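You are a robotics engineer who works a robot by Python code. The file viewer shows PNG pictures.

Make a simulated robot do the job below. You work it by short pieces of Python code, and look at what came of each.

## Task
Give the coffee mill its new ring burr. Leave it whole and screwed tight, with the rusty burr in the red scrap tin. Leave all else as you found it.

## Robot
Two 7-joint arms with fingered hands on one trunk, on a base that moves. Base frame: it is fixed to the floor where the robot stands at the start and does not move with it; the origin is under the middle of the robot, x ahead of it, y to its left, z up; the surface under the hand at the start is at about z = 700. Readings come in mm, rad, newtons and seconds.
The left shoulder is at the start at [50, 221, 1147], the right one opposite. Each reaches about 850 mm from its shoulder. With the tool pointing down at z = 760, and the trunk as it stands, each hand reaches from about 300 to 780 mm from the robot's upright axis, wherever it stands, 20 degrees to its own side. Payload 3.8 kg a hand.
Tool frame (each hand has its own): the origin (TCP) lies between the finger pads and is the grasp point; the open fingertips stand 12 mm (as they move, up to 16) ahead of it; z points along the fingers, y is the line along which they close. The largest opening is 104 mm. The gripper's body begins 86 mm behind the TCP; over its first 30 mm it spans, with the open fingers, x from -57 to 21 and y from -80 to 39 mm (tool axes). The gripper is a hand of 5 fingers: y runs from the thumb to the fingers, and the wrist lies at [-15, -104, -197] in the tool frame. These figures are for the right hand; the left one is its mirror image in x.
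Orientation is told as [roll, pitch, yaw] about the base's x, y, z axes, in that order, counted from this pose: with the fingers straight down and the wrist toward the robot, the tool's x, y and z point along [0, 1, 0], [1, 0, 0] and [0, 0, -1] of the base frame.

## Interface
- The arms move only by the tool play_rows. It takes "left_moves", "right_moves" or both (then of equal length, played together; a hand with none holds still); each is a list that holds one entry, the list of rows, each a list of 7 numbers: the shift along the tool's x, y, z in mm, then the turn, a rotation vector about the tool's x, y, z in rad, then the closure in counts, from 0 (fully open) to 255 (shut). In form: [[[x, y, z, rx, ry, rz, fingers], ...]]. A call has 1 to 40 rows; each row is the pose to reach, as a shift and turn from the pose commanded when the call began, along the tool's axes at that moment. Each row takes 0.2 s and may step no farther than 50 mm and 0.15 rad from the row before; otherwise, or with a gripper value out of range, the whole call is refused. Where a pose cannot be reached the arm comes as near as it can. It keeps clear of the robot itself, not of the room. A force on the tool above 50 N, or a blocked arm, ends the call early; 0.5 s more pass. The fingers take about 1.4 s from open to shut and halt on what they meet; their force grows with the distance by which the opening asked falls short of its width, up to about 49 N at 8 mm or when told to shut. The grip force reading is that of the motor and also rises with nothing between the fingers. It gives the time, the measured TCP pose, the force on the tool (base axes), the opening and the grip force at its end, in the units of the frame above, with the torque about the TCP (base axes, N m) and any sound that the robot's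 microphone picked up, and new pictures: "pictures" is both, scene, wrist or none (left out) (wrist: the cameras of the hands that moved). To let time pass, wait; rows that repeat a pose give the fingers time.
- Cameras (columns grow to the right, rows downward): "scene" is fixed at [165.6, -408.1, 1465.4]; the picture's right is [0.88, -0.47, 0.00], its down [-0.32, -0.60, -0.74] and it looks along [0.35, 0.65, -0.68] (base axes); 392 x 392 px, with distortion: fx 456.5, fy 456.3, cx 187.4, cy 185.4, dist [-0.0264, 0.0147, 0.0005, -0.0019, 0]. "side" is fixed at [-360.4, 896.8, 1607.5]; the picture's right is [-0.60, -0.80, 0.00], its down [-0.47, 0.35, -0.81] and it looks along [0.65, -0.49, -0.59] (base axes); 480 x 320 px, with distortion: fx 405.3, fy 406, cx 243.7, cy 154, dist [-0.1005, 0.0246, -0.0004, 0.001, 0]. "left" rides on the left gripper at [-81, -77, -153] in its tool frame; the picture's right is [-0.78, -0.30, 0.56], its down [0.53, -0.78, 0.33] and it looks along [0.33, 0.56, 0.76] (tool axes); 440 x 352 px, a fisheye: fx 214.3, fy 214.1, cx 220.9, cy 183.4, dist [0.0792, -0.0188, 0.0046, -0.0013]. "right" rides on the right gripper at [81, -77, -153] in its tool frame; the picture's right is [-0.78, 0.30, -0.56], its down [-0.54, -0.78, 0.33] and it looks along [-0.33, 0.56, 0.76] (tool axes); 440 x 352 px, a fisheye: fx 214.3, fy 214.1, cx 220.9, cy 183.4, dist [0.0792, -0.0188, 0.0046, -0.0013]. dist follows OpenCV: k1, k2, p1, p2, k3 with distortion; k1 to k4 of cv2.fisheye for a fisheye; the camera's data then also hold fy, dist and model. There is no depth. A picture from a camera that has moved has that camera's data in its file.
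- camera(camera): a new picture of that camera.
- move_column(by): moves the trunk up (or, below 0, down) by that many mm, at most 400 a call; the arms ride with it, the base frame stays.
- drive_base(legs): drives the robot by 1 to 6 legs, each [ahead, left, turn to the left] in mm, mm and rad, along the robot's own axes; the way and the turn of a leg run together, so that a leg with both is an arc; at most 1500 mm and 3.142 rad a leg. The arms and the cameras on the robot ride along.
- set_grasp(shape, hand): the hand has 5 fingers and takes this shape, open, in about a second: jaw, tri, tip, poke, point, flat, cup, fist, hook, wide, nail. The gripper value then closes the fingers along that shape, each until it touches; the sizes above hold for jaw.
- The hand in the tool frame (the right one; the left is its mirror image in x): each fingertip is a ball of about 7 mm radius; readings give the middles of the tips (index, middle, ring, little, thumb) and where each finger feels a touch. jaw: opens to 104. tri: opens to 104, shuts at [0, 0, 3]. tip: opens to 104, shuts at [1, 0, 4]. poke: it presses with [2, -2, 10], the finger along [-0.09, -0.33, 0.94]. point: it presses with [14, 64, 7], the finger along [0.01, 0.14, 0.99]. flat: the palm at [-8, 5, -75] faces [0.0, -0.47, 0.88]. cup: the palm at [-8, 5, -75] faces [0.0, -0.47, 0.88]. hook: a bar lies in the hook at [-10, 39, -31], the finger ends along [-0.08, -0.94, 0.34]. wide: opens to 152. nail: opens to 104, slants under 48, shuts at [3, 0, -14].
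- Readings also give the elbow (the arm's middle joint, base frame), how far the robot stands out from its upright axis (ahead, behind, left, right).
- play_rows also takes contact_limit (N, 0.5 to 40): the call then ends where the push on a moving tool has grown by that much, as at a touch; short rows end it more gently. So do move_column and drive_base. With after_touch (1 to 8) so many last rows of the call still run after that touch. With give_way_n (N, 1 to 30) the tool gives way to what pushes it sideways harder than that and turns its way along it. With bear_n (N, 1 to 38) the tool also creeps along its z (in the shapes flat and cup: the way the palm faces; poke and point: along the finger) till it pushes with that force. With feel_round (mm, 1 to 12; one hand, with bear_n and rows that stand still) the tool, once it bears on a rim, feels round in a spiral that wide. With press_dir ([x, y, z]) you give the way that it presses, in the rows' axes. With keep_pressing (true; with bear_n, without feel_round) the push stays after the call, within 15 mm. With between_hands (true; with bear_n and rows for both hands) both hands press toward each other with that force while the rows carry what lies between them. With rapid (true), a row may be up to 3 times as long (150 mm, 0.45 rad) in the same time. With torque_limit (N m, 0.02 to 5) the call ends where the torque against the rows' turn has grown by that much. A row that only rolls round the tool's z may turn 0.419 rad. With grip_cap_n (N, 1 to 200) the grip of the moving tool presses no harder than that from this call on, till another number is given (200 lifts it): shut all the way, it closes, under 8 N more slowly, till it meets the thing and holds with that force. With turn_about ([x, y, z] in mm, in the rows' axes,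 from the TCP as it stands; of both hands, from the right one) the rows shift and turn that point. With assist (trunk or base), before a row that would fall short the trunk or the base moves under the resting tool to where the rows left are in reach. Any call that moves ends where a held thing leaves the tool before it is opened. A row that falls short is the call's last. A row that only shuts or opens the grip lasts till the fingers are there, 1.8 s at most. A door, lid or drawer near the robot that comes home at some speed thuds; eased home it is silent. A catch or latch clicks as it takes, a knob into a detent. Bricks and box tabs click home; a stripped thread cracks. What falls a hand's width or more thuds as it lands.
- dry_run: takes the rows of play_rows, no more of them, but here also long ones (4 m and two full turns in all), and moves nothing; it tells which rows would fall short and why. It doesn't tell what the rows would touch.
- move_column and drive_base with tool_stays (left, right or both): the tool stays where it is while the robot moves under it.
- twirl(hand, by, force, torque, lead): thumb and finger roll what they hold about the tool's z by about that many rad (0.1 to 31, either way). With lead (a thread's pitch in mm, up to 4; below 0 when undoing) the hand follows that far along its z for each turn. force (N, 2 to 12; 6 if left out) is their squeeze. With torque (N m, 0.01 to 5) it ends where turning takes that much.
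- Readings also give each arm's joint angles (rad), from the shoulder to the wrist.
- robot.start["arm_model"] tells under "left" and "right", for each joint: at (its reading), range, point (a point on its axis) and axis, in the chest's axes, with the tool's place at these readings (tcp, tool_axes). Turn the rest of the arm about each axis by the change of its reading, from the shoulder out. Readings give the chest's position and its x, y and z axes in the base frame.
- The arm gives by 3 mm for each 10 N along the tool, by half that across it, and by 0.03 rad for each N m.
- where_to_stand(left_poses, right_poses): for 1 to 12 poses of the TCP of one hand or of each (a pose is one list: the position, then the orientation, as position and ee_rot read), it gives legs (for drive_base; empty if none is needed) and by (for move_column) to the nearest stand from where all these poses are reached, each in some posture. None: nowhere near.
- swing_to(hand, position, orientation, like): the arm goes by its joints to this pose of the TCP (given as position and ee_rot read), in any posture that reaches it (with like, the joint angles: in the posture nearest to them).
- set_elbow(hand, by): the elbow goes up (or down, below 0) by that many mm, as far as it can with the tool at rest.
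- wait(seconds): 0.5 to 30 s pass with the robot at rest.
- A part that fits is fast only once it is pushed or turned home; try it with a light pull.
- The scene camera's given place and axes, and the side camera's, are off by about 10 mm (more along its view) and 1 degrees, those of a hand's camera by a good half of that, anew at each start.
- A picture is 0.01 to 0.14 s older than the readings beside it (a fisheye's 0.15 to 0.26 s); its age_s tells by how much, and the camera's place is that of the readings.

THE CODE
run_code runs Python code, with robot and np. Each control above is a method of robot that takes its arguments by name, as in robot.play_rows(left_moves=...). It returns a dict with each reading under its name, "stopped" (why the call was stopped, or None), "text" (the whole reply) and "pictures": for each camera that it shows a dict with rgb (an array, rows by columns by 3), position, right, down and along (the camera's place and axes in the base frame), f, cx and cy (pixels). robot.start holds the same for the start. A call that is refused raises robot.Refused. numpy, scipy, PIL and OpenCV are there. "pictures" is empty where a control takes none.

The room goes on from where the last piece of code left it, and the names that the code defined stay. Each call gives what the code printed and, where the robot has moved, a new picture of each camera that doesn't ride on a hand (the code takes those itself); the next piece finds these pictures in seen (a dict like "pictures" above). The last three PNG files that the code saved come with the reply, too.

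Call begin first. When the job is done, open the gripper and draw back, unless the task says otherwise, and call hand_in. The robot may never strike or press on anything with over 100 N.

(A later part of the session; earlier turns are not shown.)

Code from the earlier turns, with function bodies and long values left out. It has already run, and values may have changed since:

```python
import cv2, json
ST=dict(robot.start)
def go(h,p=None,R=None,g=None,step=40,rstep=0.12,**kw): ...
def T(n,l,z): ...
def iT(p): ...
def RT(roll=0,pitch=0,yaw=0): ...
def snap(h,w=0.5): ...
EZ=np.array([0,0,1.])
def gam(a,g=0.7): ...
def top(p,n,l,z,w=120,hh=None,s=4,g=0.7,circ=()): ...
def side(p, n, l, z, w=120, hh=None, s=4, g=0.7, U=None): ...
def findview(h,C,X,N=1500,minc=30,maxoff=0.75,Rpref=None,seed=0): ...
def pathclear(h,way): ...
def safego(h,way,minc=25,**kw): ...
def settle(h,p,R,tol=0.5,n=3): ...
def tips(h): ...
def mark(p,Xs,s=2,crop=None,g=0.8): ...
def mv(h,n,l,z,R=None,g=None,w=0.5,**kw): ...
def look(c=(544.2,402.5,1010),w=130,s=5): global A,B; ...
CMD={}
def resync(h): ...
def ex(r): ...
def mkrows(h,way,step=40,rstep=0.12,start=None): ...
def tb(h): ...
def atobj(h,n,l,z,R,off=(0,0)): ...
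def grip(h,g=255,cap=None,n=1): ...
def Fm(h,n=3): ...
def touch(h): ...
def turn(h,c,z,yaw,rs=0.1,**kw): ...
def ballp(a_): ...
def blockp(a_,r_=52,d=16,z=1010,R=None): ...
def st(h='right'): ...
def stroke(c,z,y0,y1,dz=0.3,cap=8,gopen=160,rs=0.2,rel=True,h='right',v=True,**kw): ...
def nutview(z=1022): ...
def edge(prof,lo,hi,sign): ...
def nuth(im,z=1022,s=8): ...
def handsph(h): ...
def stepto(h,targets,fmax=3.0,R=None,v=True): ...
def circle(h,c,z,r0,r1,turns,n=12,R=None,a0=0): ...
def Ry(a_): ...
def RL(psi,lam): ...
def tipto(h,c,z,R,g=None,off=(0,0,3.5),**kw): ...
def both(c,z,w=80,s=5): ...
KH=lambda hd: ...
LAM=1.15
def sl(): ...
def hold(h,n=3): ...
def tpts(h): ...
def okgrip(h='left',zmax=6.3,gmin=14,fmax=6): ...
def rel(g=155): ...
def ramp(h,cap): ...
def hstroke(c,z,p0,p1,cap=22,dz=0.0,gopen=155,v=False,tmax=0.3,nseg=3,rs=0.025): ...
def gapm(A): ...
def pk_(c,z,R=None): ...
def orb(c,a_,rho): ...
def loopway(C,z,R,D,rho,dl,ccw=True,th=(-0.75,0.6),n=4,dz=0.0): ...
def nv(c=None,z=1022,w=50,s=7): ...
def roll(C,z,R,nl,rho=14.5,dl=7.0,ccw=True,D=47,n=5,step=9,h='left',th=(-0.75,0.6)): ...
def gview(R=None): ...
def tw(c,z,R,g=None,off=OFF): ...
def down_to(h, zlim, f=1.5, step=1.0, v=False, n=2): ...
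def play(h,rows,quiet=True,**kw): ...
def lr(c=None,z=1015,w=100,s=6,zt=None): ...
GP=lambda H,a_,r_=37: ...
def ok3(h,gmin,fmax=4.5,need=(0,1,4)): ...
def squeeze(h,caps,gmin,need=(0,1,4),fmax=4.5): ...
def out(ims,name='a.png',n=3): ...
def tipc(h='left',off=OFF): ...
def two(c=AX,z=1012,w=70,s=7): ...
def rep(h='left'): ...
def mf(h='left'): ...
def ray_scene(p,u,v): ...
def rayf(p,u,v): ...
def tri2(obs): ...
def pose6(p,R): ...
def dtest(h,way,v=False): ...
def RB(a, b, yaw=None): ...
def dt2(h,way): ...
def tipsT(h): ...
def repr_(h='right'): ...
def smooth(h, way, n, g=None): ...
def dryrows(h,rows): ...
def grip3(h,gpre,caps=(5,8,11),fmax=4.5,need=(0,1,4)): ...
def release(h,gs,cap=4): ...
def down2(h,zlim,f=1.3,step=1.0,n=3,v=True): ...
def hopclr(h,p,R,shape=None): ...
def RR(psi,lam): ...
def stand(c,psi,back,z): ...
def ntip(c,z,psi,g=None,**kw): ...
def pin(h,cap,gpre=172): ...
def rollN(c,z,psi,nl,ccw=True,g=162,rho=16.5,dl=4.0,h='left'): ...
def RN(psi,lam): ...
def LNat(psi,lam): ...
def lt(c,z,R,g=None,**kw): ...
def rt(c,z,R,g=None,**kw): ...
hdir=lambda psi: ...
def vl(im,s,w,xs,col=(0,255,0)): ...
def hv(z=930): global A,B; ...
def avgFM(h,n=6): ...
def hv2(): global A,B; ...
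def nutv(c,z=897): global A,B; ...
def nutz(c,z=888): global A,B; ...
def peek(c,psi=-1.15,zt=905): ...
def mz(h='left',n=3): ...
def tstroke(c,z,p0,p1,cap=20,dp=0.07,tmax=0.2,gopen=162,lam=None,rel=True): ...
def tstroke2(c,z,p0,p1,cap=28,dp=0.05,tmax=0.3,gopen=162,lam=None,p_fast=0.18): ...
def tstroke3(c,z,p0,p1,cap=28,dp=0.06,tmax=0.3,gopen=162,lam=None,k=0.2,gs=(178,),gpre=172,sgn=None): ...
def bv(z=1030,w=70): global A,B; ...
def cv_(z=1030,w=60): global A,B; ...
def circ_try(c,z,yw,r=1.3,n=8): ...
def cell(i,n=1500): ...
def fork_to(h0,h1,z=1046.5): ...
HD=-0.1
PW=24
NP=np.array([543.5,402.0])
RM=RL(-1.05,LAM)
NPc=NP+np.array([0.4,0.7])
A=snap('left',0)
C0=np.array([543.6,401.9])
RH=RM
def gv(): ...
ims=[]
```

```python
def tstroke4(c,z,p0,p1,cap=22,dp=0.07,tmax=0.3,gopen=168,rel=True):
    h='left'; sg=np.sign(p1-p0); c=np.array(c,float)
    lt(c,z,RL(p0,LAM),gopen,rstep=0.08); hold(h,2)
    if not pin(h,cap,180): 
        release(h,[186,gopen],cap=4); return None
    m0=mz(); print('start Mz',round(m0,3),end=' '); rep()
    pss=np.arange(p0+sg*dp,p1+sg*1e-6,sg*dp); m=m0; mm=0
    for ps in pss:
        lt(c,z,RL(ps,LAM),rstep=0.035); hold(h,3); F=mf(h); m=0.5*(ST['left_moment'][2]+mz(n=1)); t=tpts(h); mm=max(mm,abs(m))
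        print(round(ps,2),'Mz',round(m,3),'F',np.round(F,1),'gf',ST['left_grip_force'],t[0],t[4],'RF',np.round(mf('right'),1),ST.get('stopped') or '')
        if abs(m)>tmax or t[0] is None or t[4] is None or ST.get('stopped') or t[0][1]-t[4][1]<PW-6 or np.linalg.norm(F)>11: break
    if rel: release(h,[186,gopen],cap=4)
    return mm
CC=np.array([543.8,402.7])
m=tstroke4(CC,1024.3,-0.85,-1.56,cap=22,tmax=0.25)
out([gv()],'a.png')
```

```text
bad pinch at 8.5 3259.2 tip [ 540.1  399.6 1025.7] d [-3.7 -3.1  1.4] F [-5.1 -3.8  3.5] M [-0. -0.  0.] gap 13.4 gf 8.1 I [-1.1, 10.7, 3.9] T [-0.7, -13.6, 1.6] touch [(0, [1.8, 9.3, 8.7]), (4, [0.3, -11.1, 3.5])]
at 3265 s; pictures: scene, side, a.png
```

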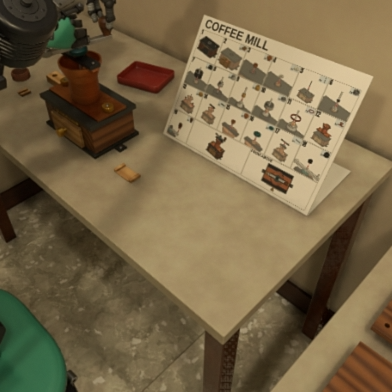

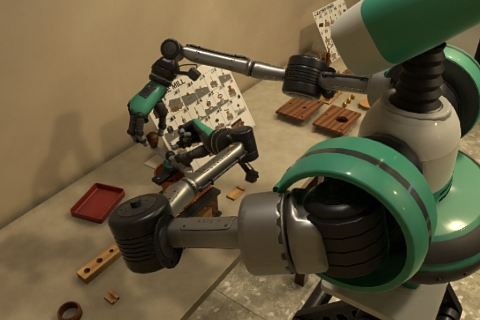

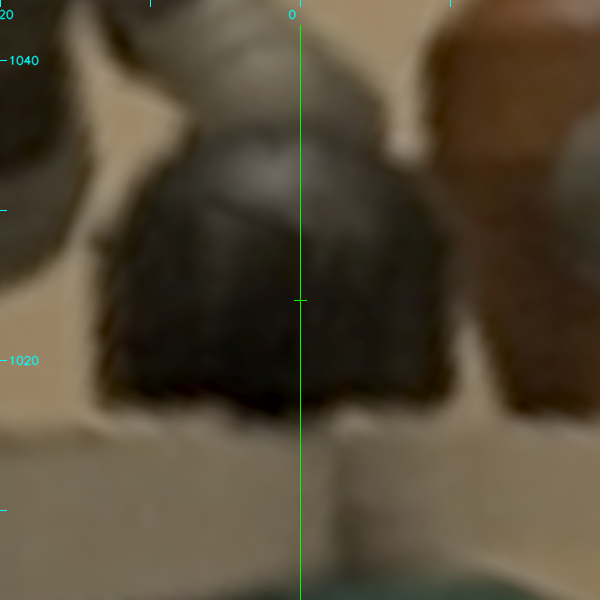

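```python
def tstroke4(c,z,p0,p1,cap=22,dp=0.07,tmax=0.3,gopen=168,rel=True,off=(0,0,0.0)):
    h='left'; sg=np.sign(p1-p0); c=np.array(c,float)
    tipto(h,c,z,RL(p0,LAM),gopen,off=off,rstep=0.08); hold(h,2)
    if not pin(h,cap,180): 
        release(h,[186,gopen],cap=4); return None
    m0=mz(); print('start Mz',round(m0,3),end=' '); rep()
    pss=np.arange(p0+sg*dp,p1+sg*1e-6,sg*dp); m=m0; mm=0
    for ps in pss:
        tipto(h,c,z,RL(ps,LAM),off=off,rstep=0.035); hold(h,3); F=mf(h); m=0.5*(ST['left_moment'][2]+mz(n=1)); t=tpts(h); mm=max(mm,abs(m))
        print(round(ps,2),'Mz',round(m,3),'F',np.round(F,1),'gf',ST['left_grip_force'],t[0],t[4],'RF',np.round(mf('right'),1),ST.get('stopped') or '')
        if abs(m)>tmax or t[0] is None or t[4] is None or ST.get('stopped') or t[0][1]-t[4][1]<PW-6 or np.linalg.norm(F)>11: break
    if rel: release(h,[186,gopen],cap=4)
    return mm
m=tstroke4(CC,1025.6,-0.95,-1.59,cap=22,tmax=0.25)
out([gv()],'a.png')
```

```text
start Mz -0.01 3271.7 tip [ 545.6  403.6 1025.8] d [-0.1 -0.4  1.2] F [-0.2  0.8  2.9] M [-0.1 -0.1 -0. ] gap 17.7 gf 22.3 I [-2.4, 15.8, 4.0] T [-0.9, -16.5, 3.0] touch [(0, [-2.2, 11.7, 3.5]), (4, [-0.7, -11.8, 2.8])] 
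   >> stopped in row 3 (left hand): the held thing left the tool; the commanded pose is now the measured one
-1.02 Mz -0.055 F [-10.8  -4.5   0.9] gf 15.3 None [8.8, -1.1, 5.4] RF [0.2 0.5 0.2]
at 3281 s; pictures: scene, side, a.png
```

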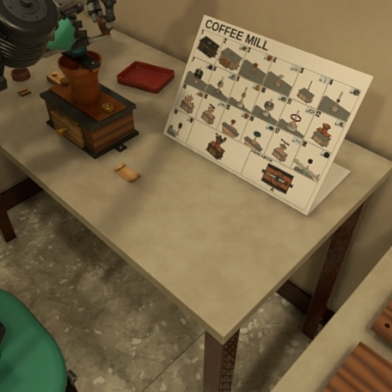

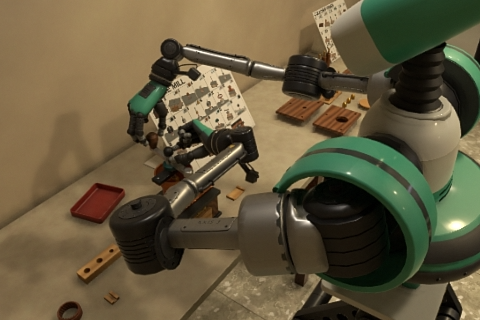

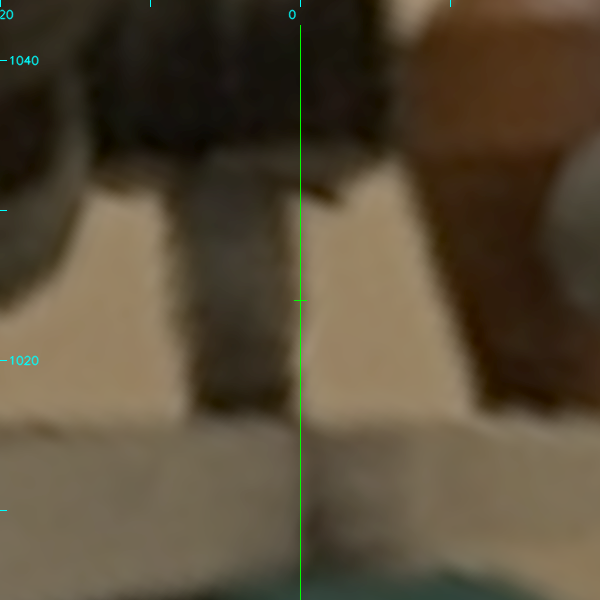

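```python
hold('left',3); rep(); repr_('right')
A=snap('left',0); B=snap('right',0)
out([vl(side(A,*NP,1020,110,110,7),7,110,(0,)),top(B,*NP,1040,110,110,7,circ=(12,)),gam(cv2.resize(A['rgb'],None,fx=2,fy=2),0.7),gam(cv2.resize(B['rgb'],None,fx=2,fy=2),0.7)],'a.png',2)
```

```text
3281.5 tip [ 538.8  399.1 1030.8] d [-0.7  0.1 -1.5] F [-0.2  0.6 -0.7] M [-0.  0.  0.] gap 34.8 gf 0.0 I [-0.8, 23.5, 4.2] T [0.3, -25.0, 2.3] touch [] 
3281.5 tcp [ 617.2  394.2 1049.8] d [-2.4  0.6  3.3] mF [ 0.  -0.1  0. ] M [0.01, 0.01, -0.01] gap 37.9 gf 0.1 tips [[8.8, 26.2, 4.5], [-8.7, 26.0, 4.5], [0.1, -27.3, 3.5]] 
     touch []
at 3282 s; pictures: scene, side, a.png
```

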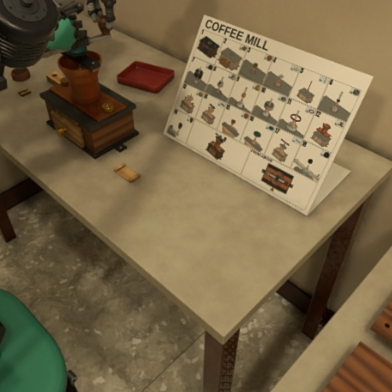

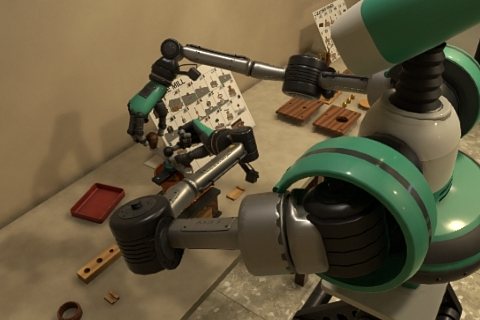

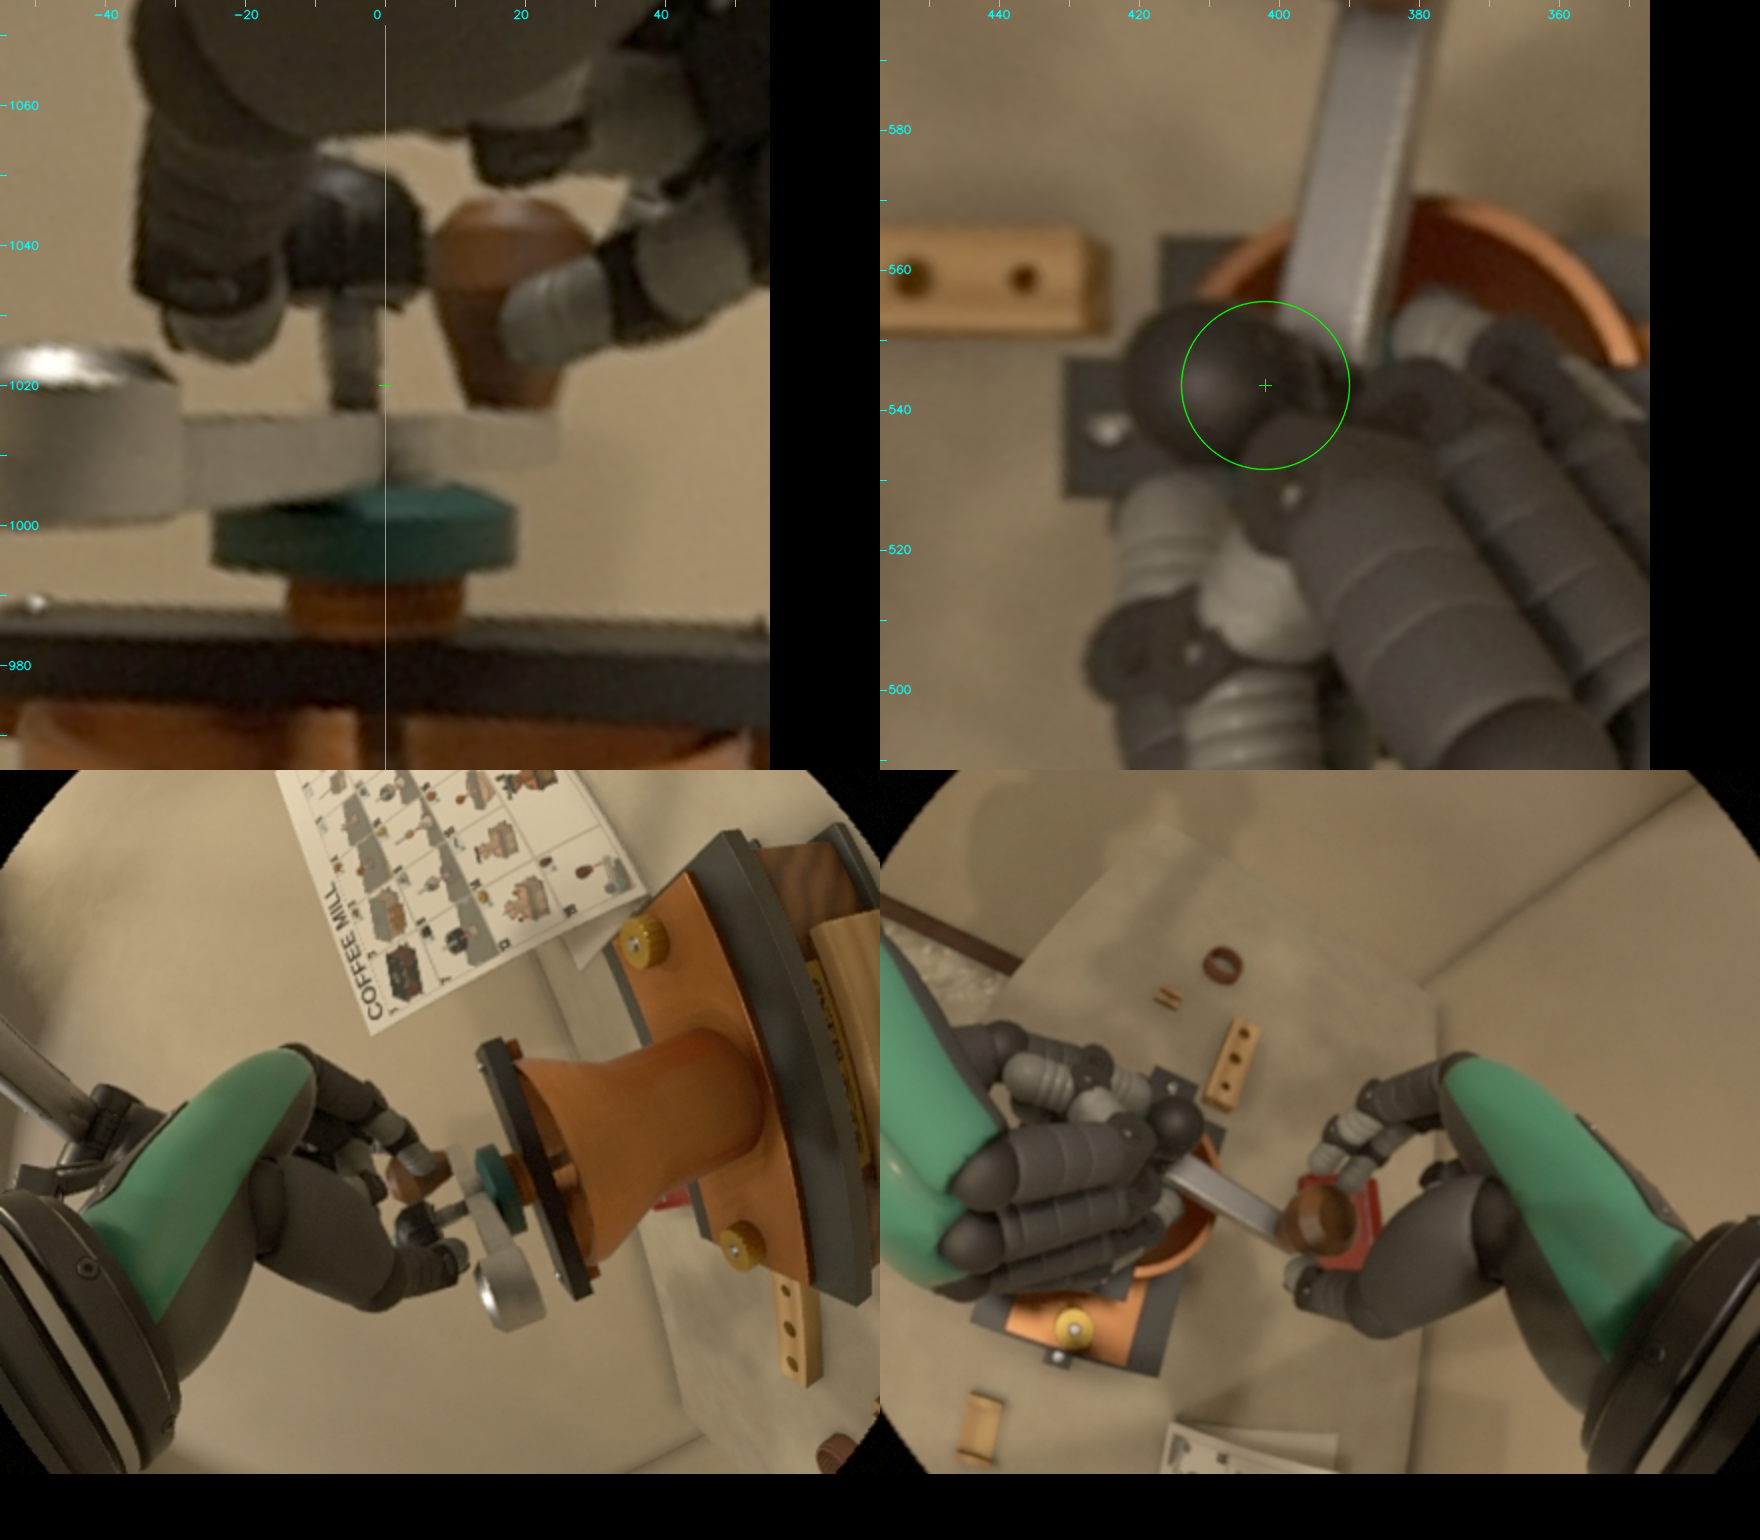

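```python
resync('left'); play('left',[[0,0,0,0,0,0,150]]); hold('left',1); rep()
p,R=CMD['left']; r=go('left',p-T(*(28*hdir(-0.95)),0)+EZ*3,R,150,step=8,contact_limit=2); hold('left',2); rep()
ims=[]
for ps in (-0.9,-1.5):
    r=go('left',*tw(np.array([543.3,405])-28*hdir(ps),1042,RL(ps,LAM))[:2],150,step=8,rstep=0.08,contact_limit=2); hold('left',3)
    A=snap('left',0); d=iT(T(*NP,0)-A['position']); print(np.round(d[:2]/np.linalg.norm(d[:2]),2).tolist())
    ims.append(vl(side(A,*NP,1015,60,100,9),9,60,(0,)))
B=snap('right',0); ims.append(vl(side(B,*NP,1020,60,100,9),9,60,(0,)))
out(ims,'a.png')
```

```text
3282.4 tip [ 538.8  399.2 1030.8] d [0.  0.1 0. ] F [-0.4 -0.5  0. ] M [ 0. -0.  0.] gap 42.6 gf 0.0 I [0.2, 27.8, 3.7] T [0.2, -29.6, 3.0] touch [] 
3284.4 tip [ 515.9  384.  1034.3] d [-0.1  1.2  0.5] F [0.4 0.6 0.3] M [ 0. -0.  0.] gap 42.6 gf 0.1 I [0.2, 27.8, 3.7] T [0.2, -29.6, 3.0] touch [] 
[0.96, 0.27]
[0.95, -0.32]
at 3289 s; pictures: scene, side, a.png
```

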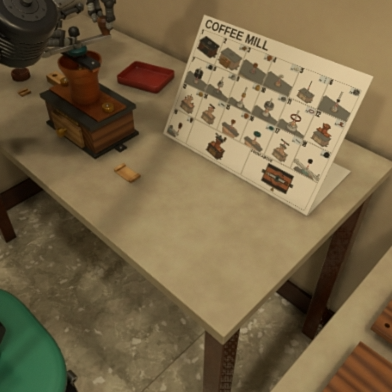

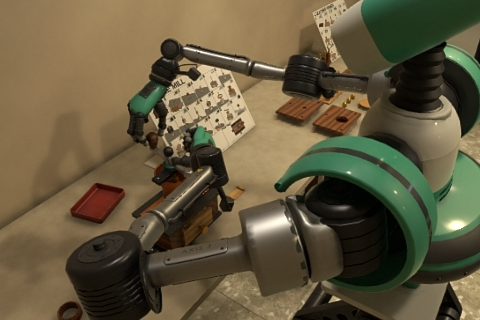

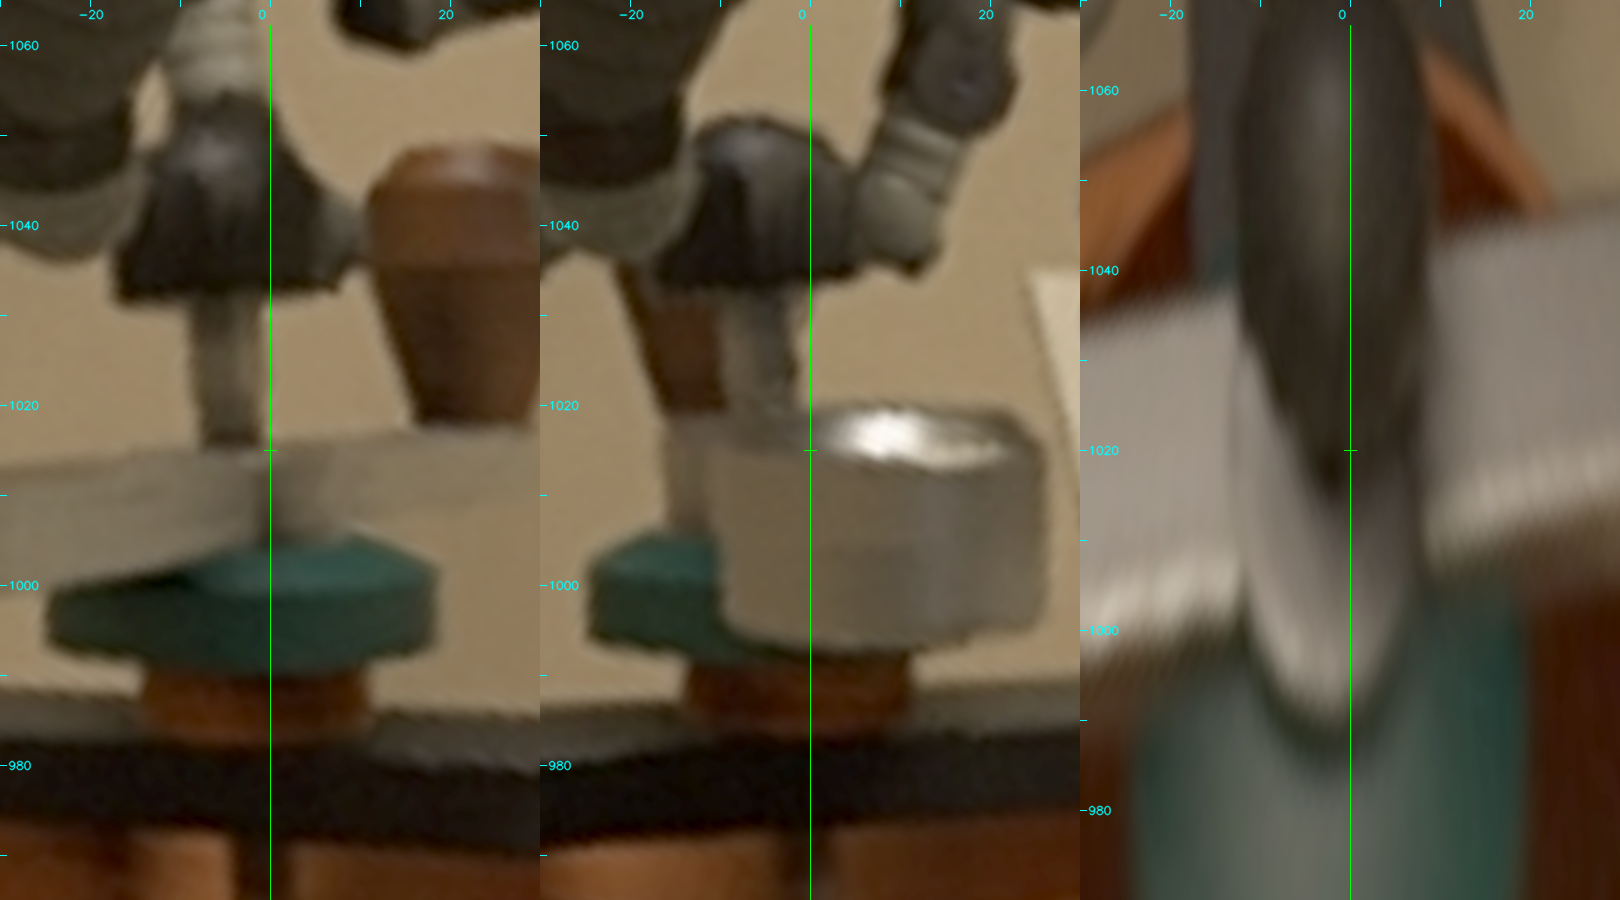

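```python
RP=RL(-1.5,LAM); NU=np.array([545.0,408.8])
r=tipto('left',NU,1042,RP,150,off=(0,0,1.5),step=6,contact_limit=2); hold('left',3); rep()
A=snap('left',0); B=snap('right',0); ims=[vl(side(A,*NP,1030,70,70,9),9,70,(0,)),top(B,*NU,1042,70,70,9,circ=(12,))]
out(ims,'a.png')
```

```text
3291.3 tip [ 545.8  408.2 1040.7] d [-0.1 -0.6 -0.9] F [ 0.3 -0.7 -0.3] M [ 0. -0. -0.] gap 42.6 gf 0.2 I [0.2, 27.8, 3.7] T [0.2, -29.6, 3.0] touch []
at 3291 s; pictures: scene, side, a.png
```

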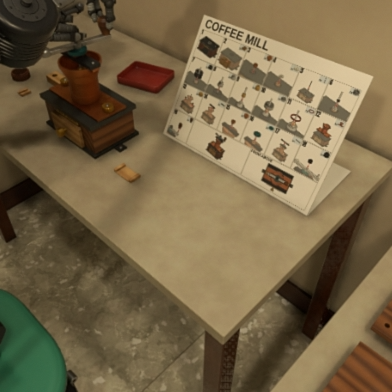

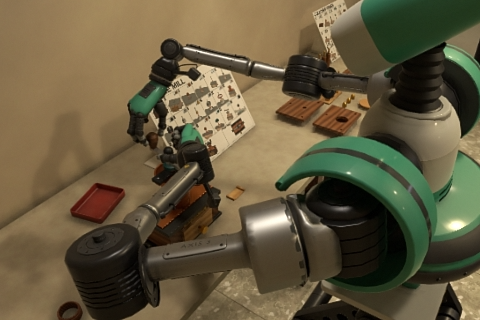

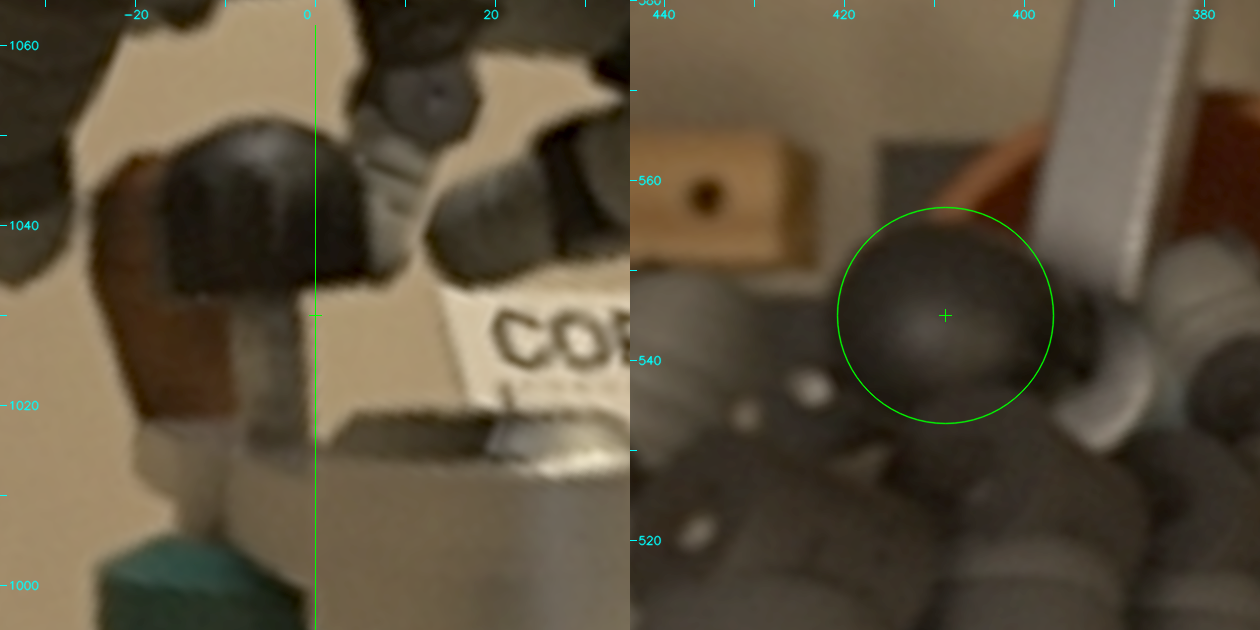

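```python
play('left',[[0,0,0,0,0,0,180]],grip_cap_n=4); play('left',[[0,0,0,0,0,0,255]],grip_cap_n=4); hold('left',4); rep(); print(mf('left'))
t=tpts('left'); ims=[]
if t[0] is not None and t[4] is not None and t[0][1]-t[4][1]>20:
    for k,(dn,dl,dz) in enumerate([(0,0,1.2),(-0.6,-1.6,1.2),(-1.2,-3.2,1.2),(-1.8,-4.7,1.2)]):
        tipto('left',NU+np.array([dn,dl]),1042+dz,RP,off=(0,0,1.5),step=1.5); hold('left',4); t=tpts('left')
        print(tipc(),mf('left'),t[0],t[4])
        if np.linalg.norm(mf('left')[:2])>4 or t[0] is None or t[4] is None: break
A=snap('left',0); B=snap('right',0); ims=[vl(side(A,*NP,1015,70,100,9),9,70,(0,)),top(B,*NP,1042,70,70,9,circ=(12,))]
out(ims,'a.png')
```

```text
3294.5 tip [ 545.8  408.1 1040.6] d [-0.1 -0.8 -1. ] F [ 0.4 -1.7 -0.8] M [-0. -0. -0.] gap 18.0 gf 4.0 I [-0.1, 15.9, 4.9] T [0.0, -19.9, 3.8] touch [(0, [-1.3, 11.7, 4.8]), (4, [-0.3, -13.2, 2.2])] 
[ 0.4 -0.1  0.1]
[ 546.9  408.7 1041.8] [-0.1 -0.4 -2.5] [-1.6, 12.7, 5.2] [0.3, -13.7, 2.0]
[ 546.9  407.  1042.3] [ 0.2 -0.2 -2.3] [0.1, 11.1, 4.5] [-0.5, -13.3, 2.9]
[ 543.3  405.7 1042.7] [-0.1  0.2 -2.5] [-0.5, 10.8, 5.2] [0.2, -13.1, 3.5]
[ 544.7  403.6 1045.5] [0.2 0.  3.5] [-4.5, 7.7, 4.3] [-2.5, -10.3, 4.5]
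at 3301 s; pictures: scene, side, a.png
```

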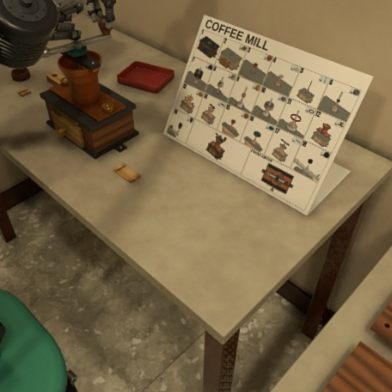

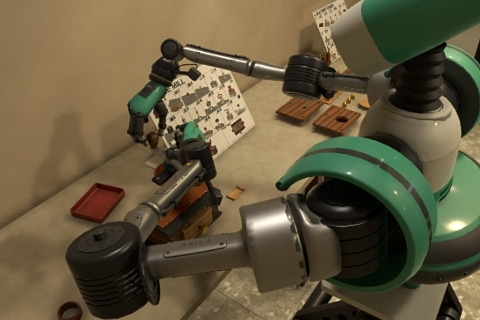

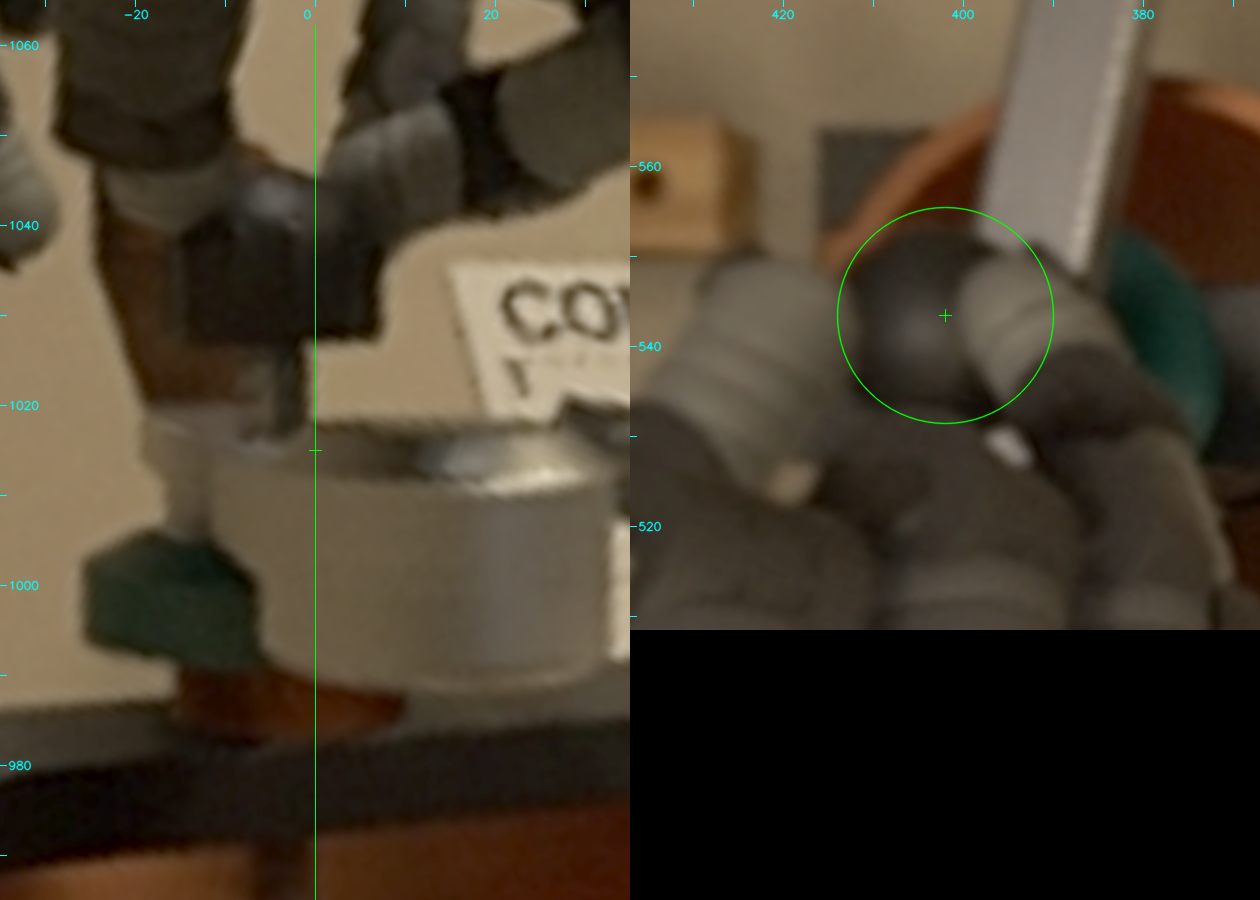

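```python
def fk1(hd,z=1046.5,n=3):
    global HD
    r=play('right',mkrows('right',[(T(*KH(hd),z),RT(0,0,hd+1.5),None)],step=3,rstep=0.05)); hold('right',n); HD=hd; return r
for hd in np.arange(-0.18,-0.95,-0.08):
    r=fk1(hd); t=tpts('left'); print(round(hd,2),'RF',mf('right'),'LF',mf('left'),t[0],t[4],ST['left_finger_gap'])
    if np.linalg.norm(mf('right'))>4 or r.get('stopped') or mf('left')[2]<1.0: break
A=snap('left',0); B=snap('right',0); ims=[vl(side(A,*NP,1015,70,100,9),9,70,(0,)),top(B,*NP,1016,150,150,6,circ=(12,))]
out(ims,'a.png')
```

```text
-0.18 RF [-0.3 -0.4  0.2] LF [-0.  -0.1  3.4] [-3.9, 8.1, 4.2] [-2.6, -10.5, 4.1] 14.8
-0.26 RF [0.4 0.5 0. ] LF [ 0.1 -0.2  2.9] [-3.2, 8.8, 3.5] [-2.7, -11.1, 3.1] 14.2
-0.34 RF [ 0.5  0.4 -0.1] LF [-0.  -0.1  2.6] [-1.8, 8.0, 4.1] [-0.8, -11.1, 3.0] 13.3
-0.42 RF [ 0.4  0.  -0.1] LF [-0.1 -0.8  3. ] [-1.8, 8.1, 3.5] [-1.2, -11.0, 2.8] 13.5
-0.5 RF [ 0.   0.6 -0.2] LF [-0.  -0.9  2.7] [-2.3, 7.7, 4.4] [-1.1, -11.3, 2.7] 13.5
-0.58 RF [0.6 0.4 0.3] LF [-0.2 -1.   2.8] [-2.1, 8.1, 4.1] [-0.6, -11.3, 2.7] 13.6
-0.66 RF [0.5 1.2 0.2] LF [-0.4 -0.9  3. ] [-2.4, 8.1, 4.2] [-1.6, -10.8, 2.3] 13.5
-0.74 RF [-0.   0.8 -0.1] LF [-0.1 -1.1  2.9] [-1.8, 7.4, 3.1] [-1.3, -11.3, 3.2] 13.5
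-0.82 RF [0.4 0.6 0.3] LF [-0.5 -0.5  2.7] [-1.8, 7.7, 4.0] [-0.3, -10.5, 2.6] 13.5
-0.9 RF [0.5 0.1 0.1] LF [-0.4 -0.8  2.9] [-1.7, 8.0, 3.8] [-0.8, -10.6, 2.9] 13.5
at 3318 s; pictures: scene, side, a.png
```

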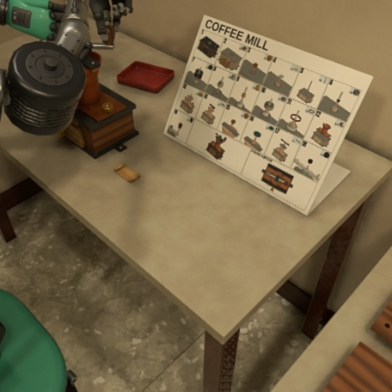

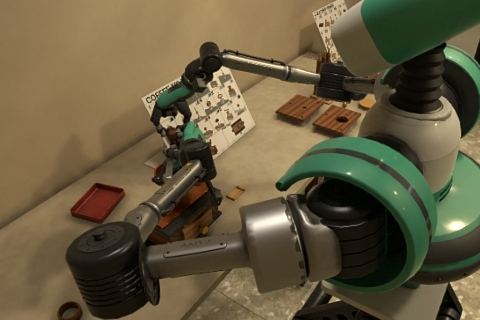

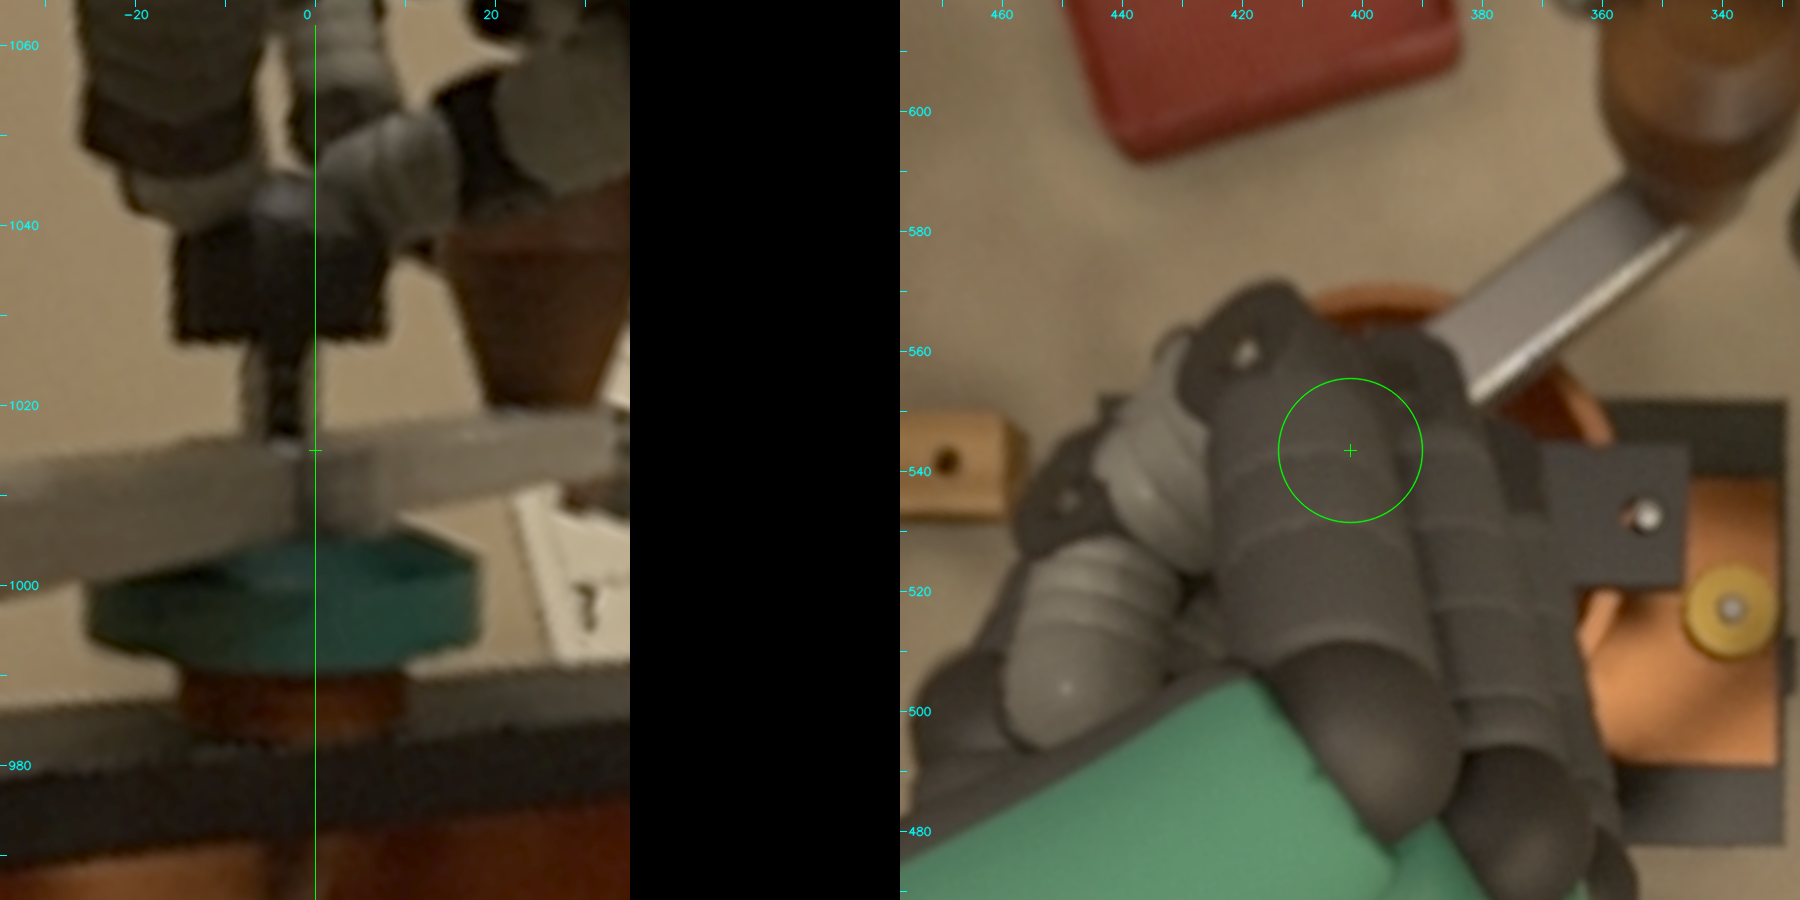

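```python
for hd in np.arange(-0.82,0.12,0.08):
    r=fk1(hd); t=tpts('left'); print(round(hd,2),'RF',mf('right'),'LF',mf('left'),t[0],t[4],ST['left_finger_gap'])
    if np.linalg.norm(mf('right'))>4 or r.get('stopped') or mf('left')[2]<1.0: break
A=snap('left',0); B=snap('right',0); ims=[vl(side(A,*NP,1015,70,100,9),9,70,(0,)),top(B,*NP,1016,150,150,6,circ=(12,))]
out(ims,'a.png')
```

```text
-0.82 RF [0.1 0.1 0.1] LF [-0.2 -0.7  3.1] [-1.7, 8.0, 4.2] [-0.8, -10.8, 3.1] 13.5
-0.74 RF [-0.1  0.1  0.2] LF [-0.3 -0.6  3.4] [-2.3, 6.4, 4.1] [-1.1, -10.0, 2.8] 13.4
-0.66 RF [-0.2 -0.8  0.3] LF [-0.4 -0.2  3.6] [-2.2, 7.3, 4.5] [-0.3, -10.3, 3.9] 13.4
-0.58 RF [-0.2 -0.4  0.1] LF [-0.1 -0.1  6.2] [-3.2, 8.4, 7.2] [-2.0, -8.2, 2.8] 12.1
-0.5 RF [-0.1 -0.8 -0.2] LF [-1.3 -0.7  5.2] [-2.4, 6.5, 4.0] [-1.1, -9.3, 3.0] 12.1
-0.42 RF [0.1 0.1 0.2] LF [-2.2 -0.7  7.8] None None 3.1
-0.34 RF [-0.1 -0.1 -0.1] LF [-0.  -0.1  0.9] None None 0.0
at 3332 s; pictures: scene, side, a.png
```

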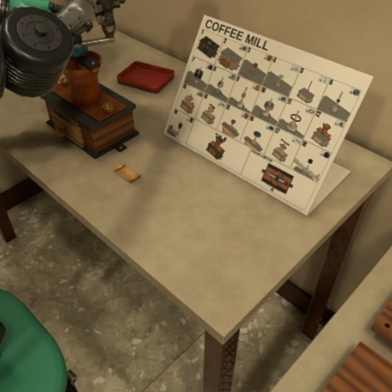

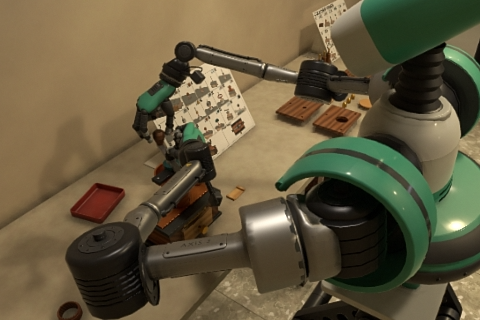

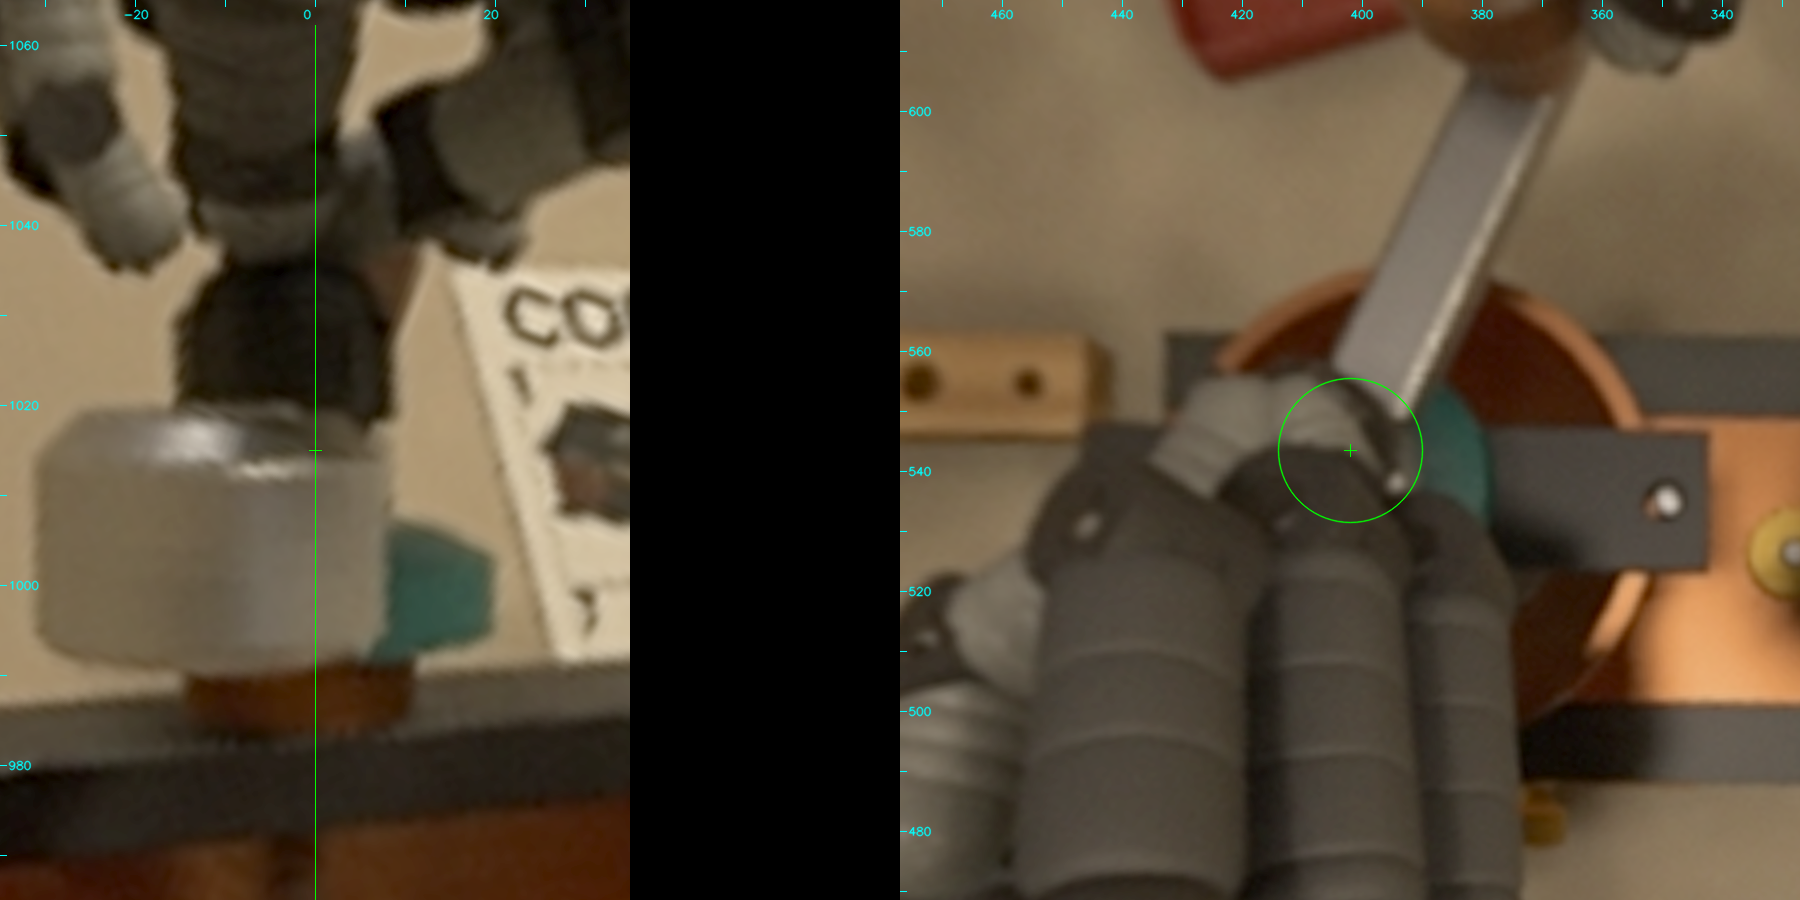

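```python
p,R=CMD['left']; go('left',p+EZ*6,R,step=4); play('left',[[0,0,0,0,0,0,150]]); hold('left',1); rep()
go('left',*tw(np.array([543.3,403])-28*hdir(-0.85),1048,RL(-0.85,LAM))[:2],150,step=10,rstep=0.08,contact_limit=2)
go('left',*tw(np.array([543.3,403])-28*hdir(-0.85),1035,RL(-0.85,LAM))[:2],150,step=10,rstep=0.08,contact_limit=2); hold('left',3)
A=snap('left',0); B=snap('right',0)
out([vl(side(A,*NP,1005,80,80,11),11,80,(0,)),top(B,*NP,1016,150,150,6,circ=(12,))],'a.png')
```

```text
>> stopped in row 2 (left hand): the held thing left the tool; the commanded pose is now the measured one
3334.1 tip [ 545.1  404.  1047.6] d [-0.1 -0.2  0. ] F [ 0.9 -0.6  0.8] M [-0. -0. -0.] gap 41.9 gf 0.1 I [0.5, 28.3, 4.3] T [-0.1, -29.2, 3.1] touch []
at 3338 s; pictures: scene, side, a.png
```

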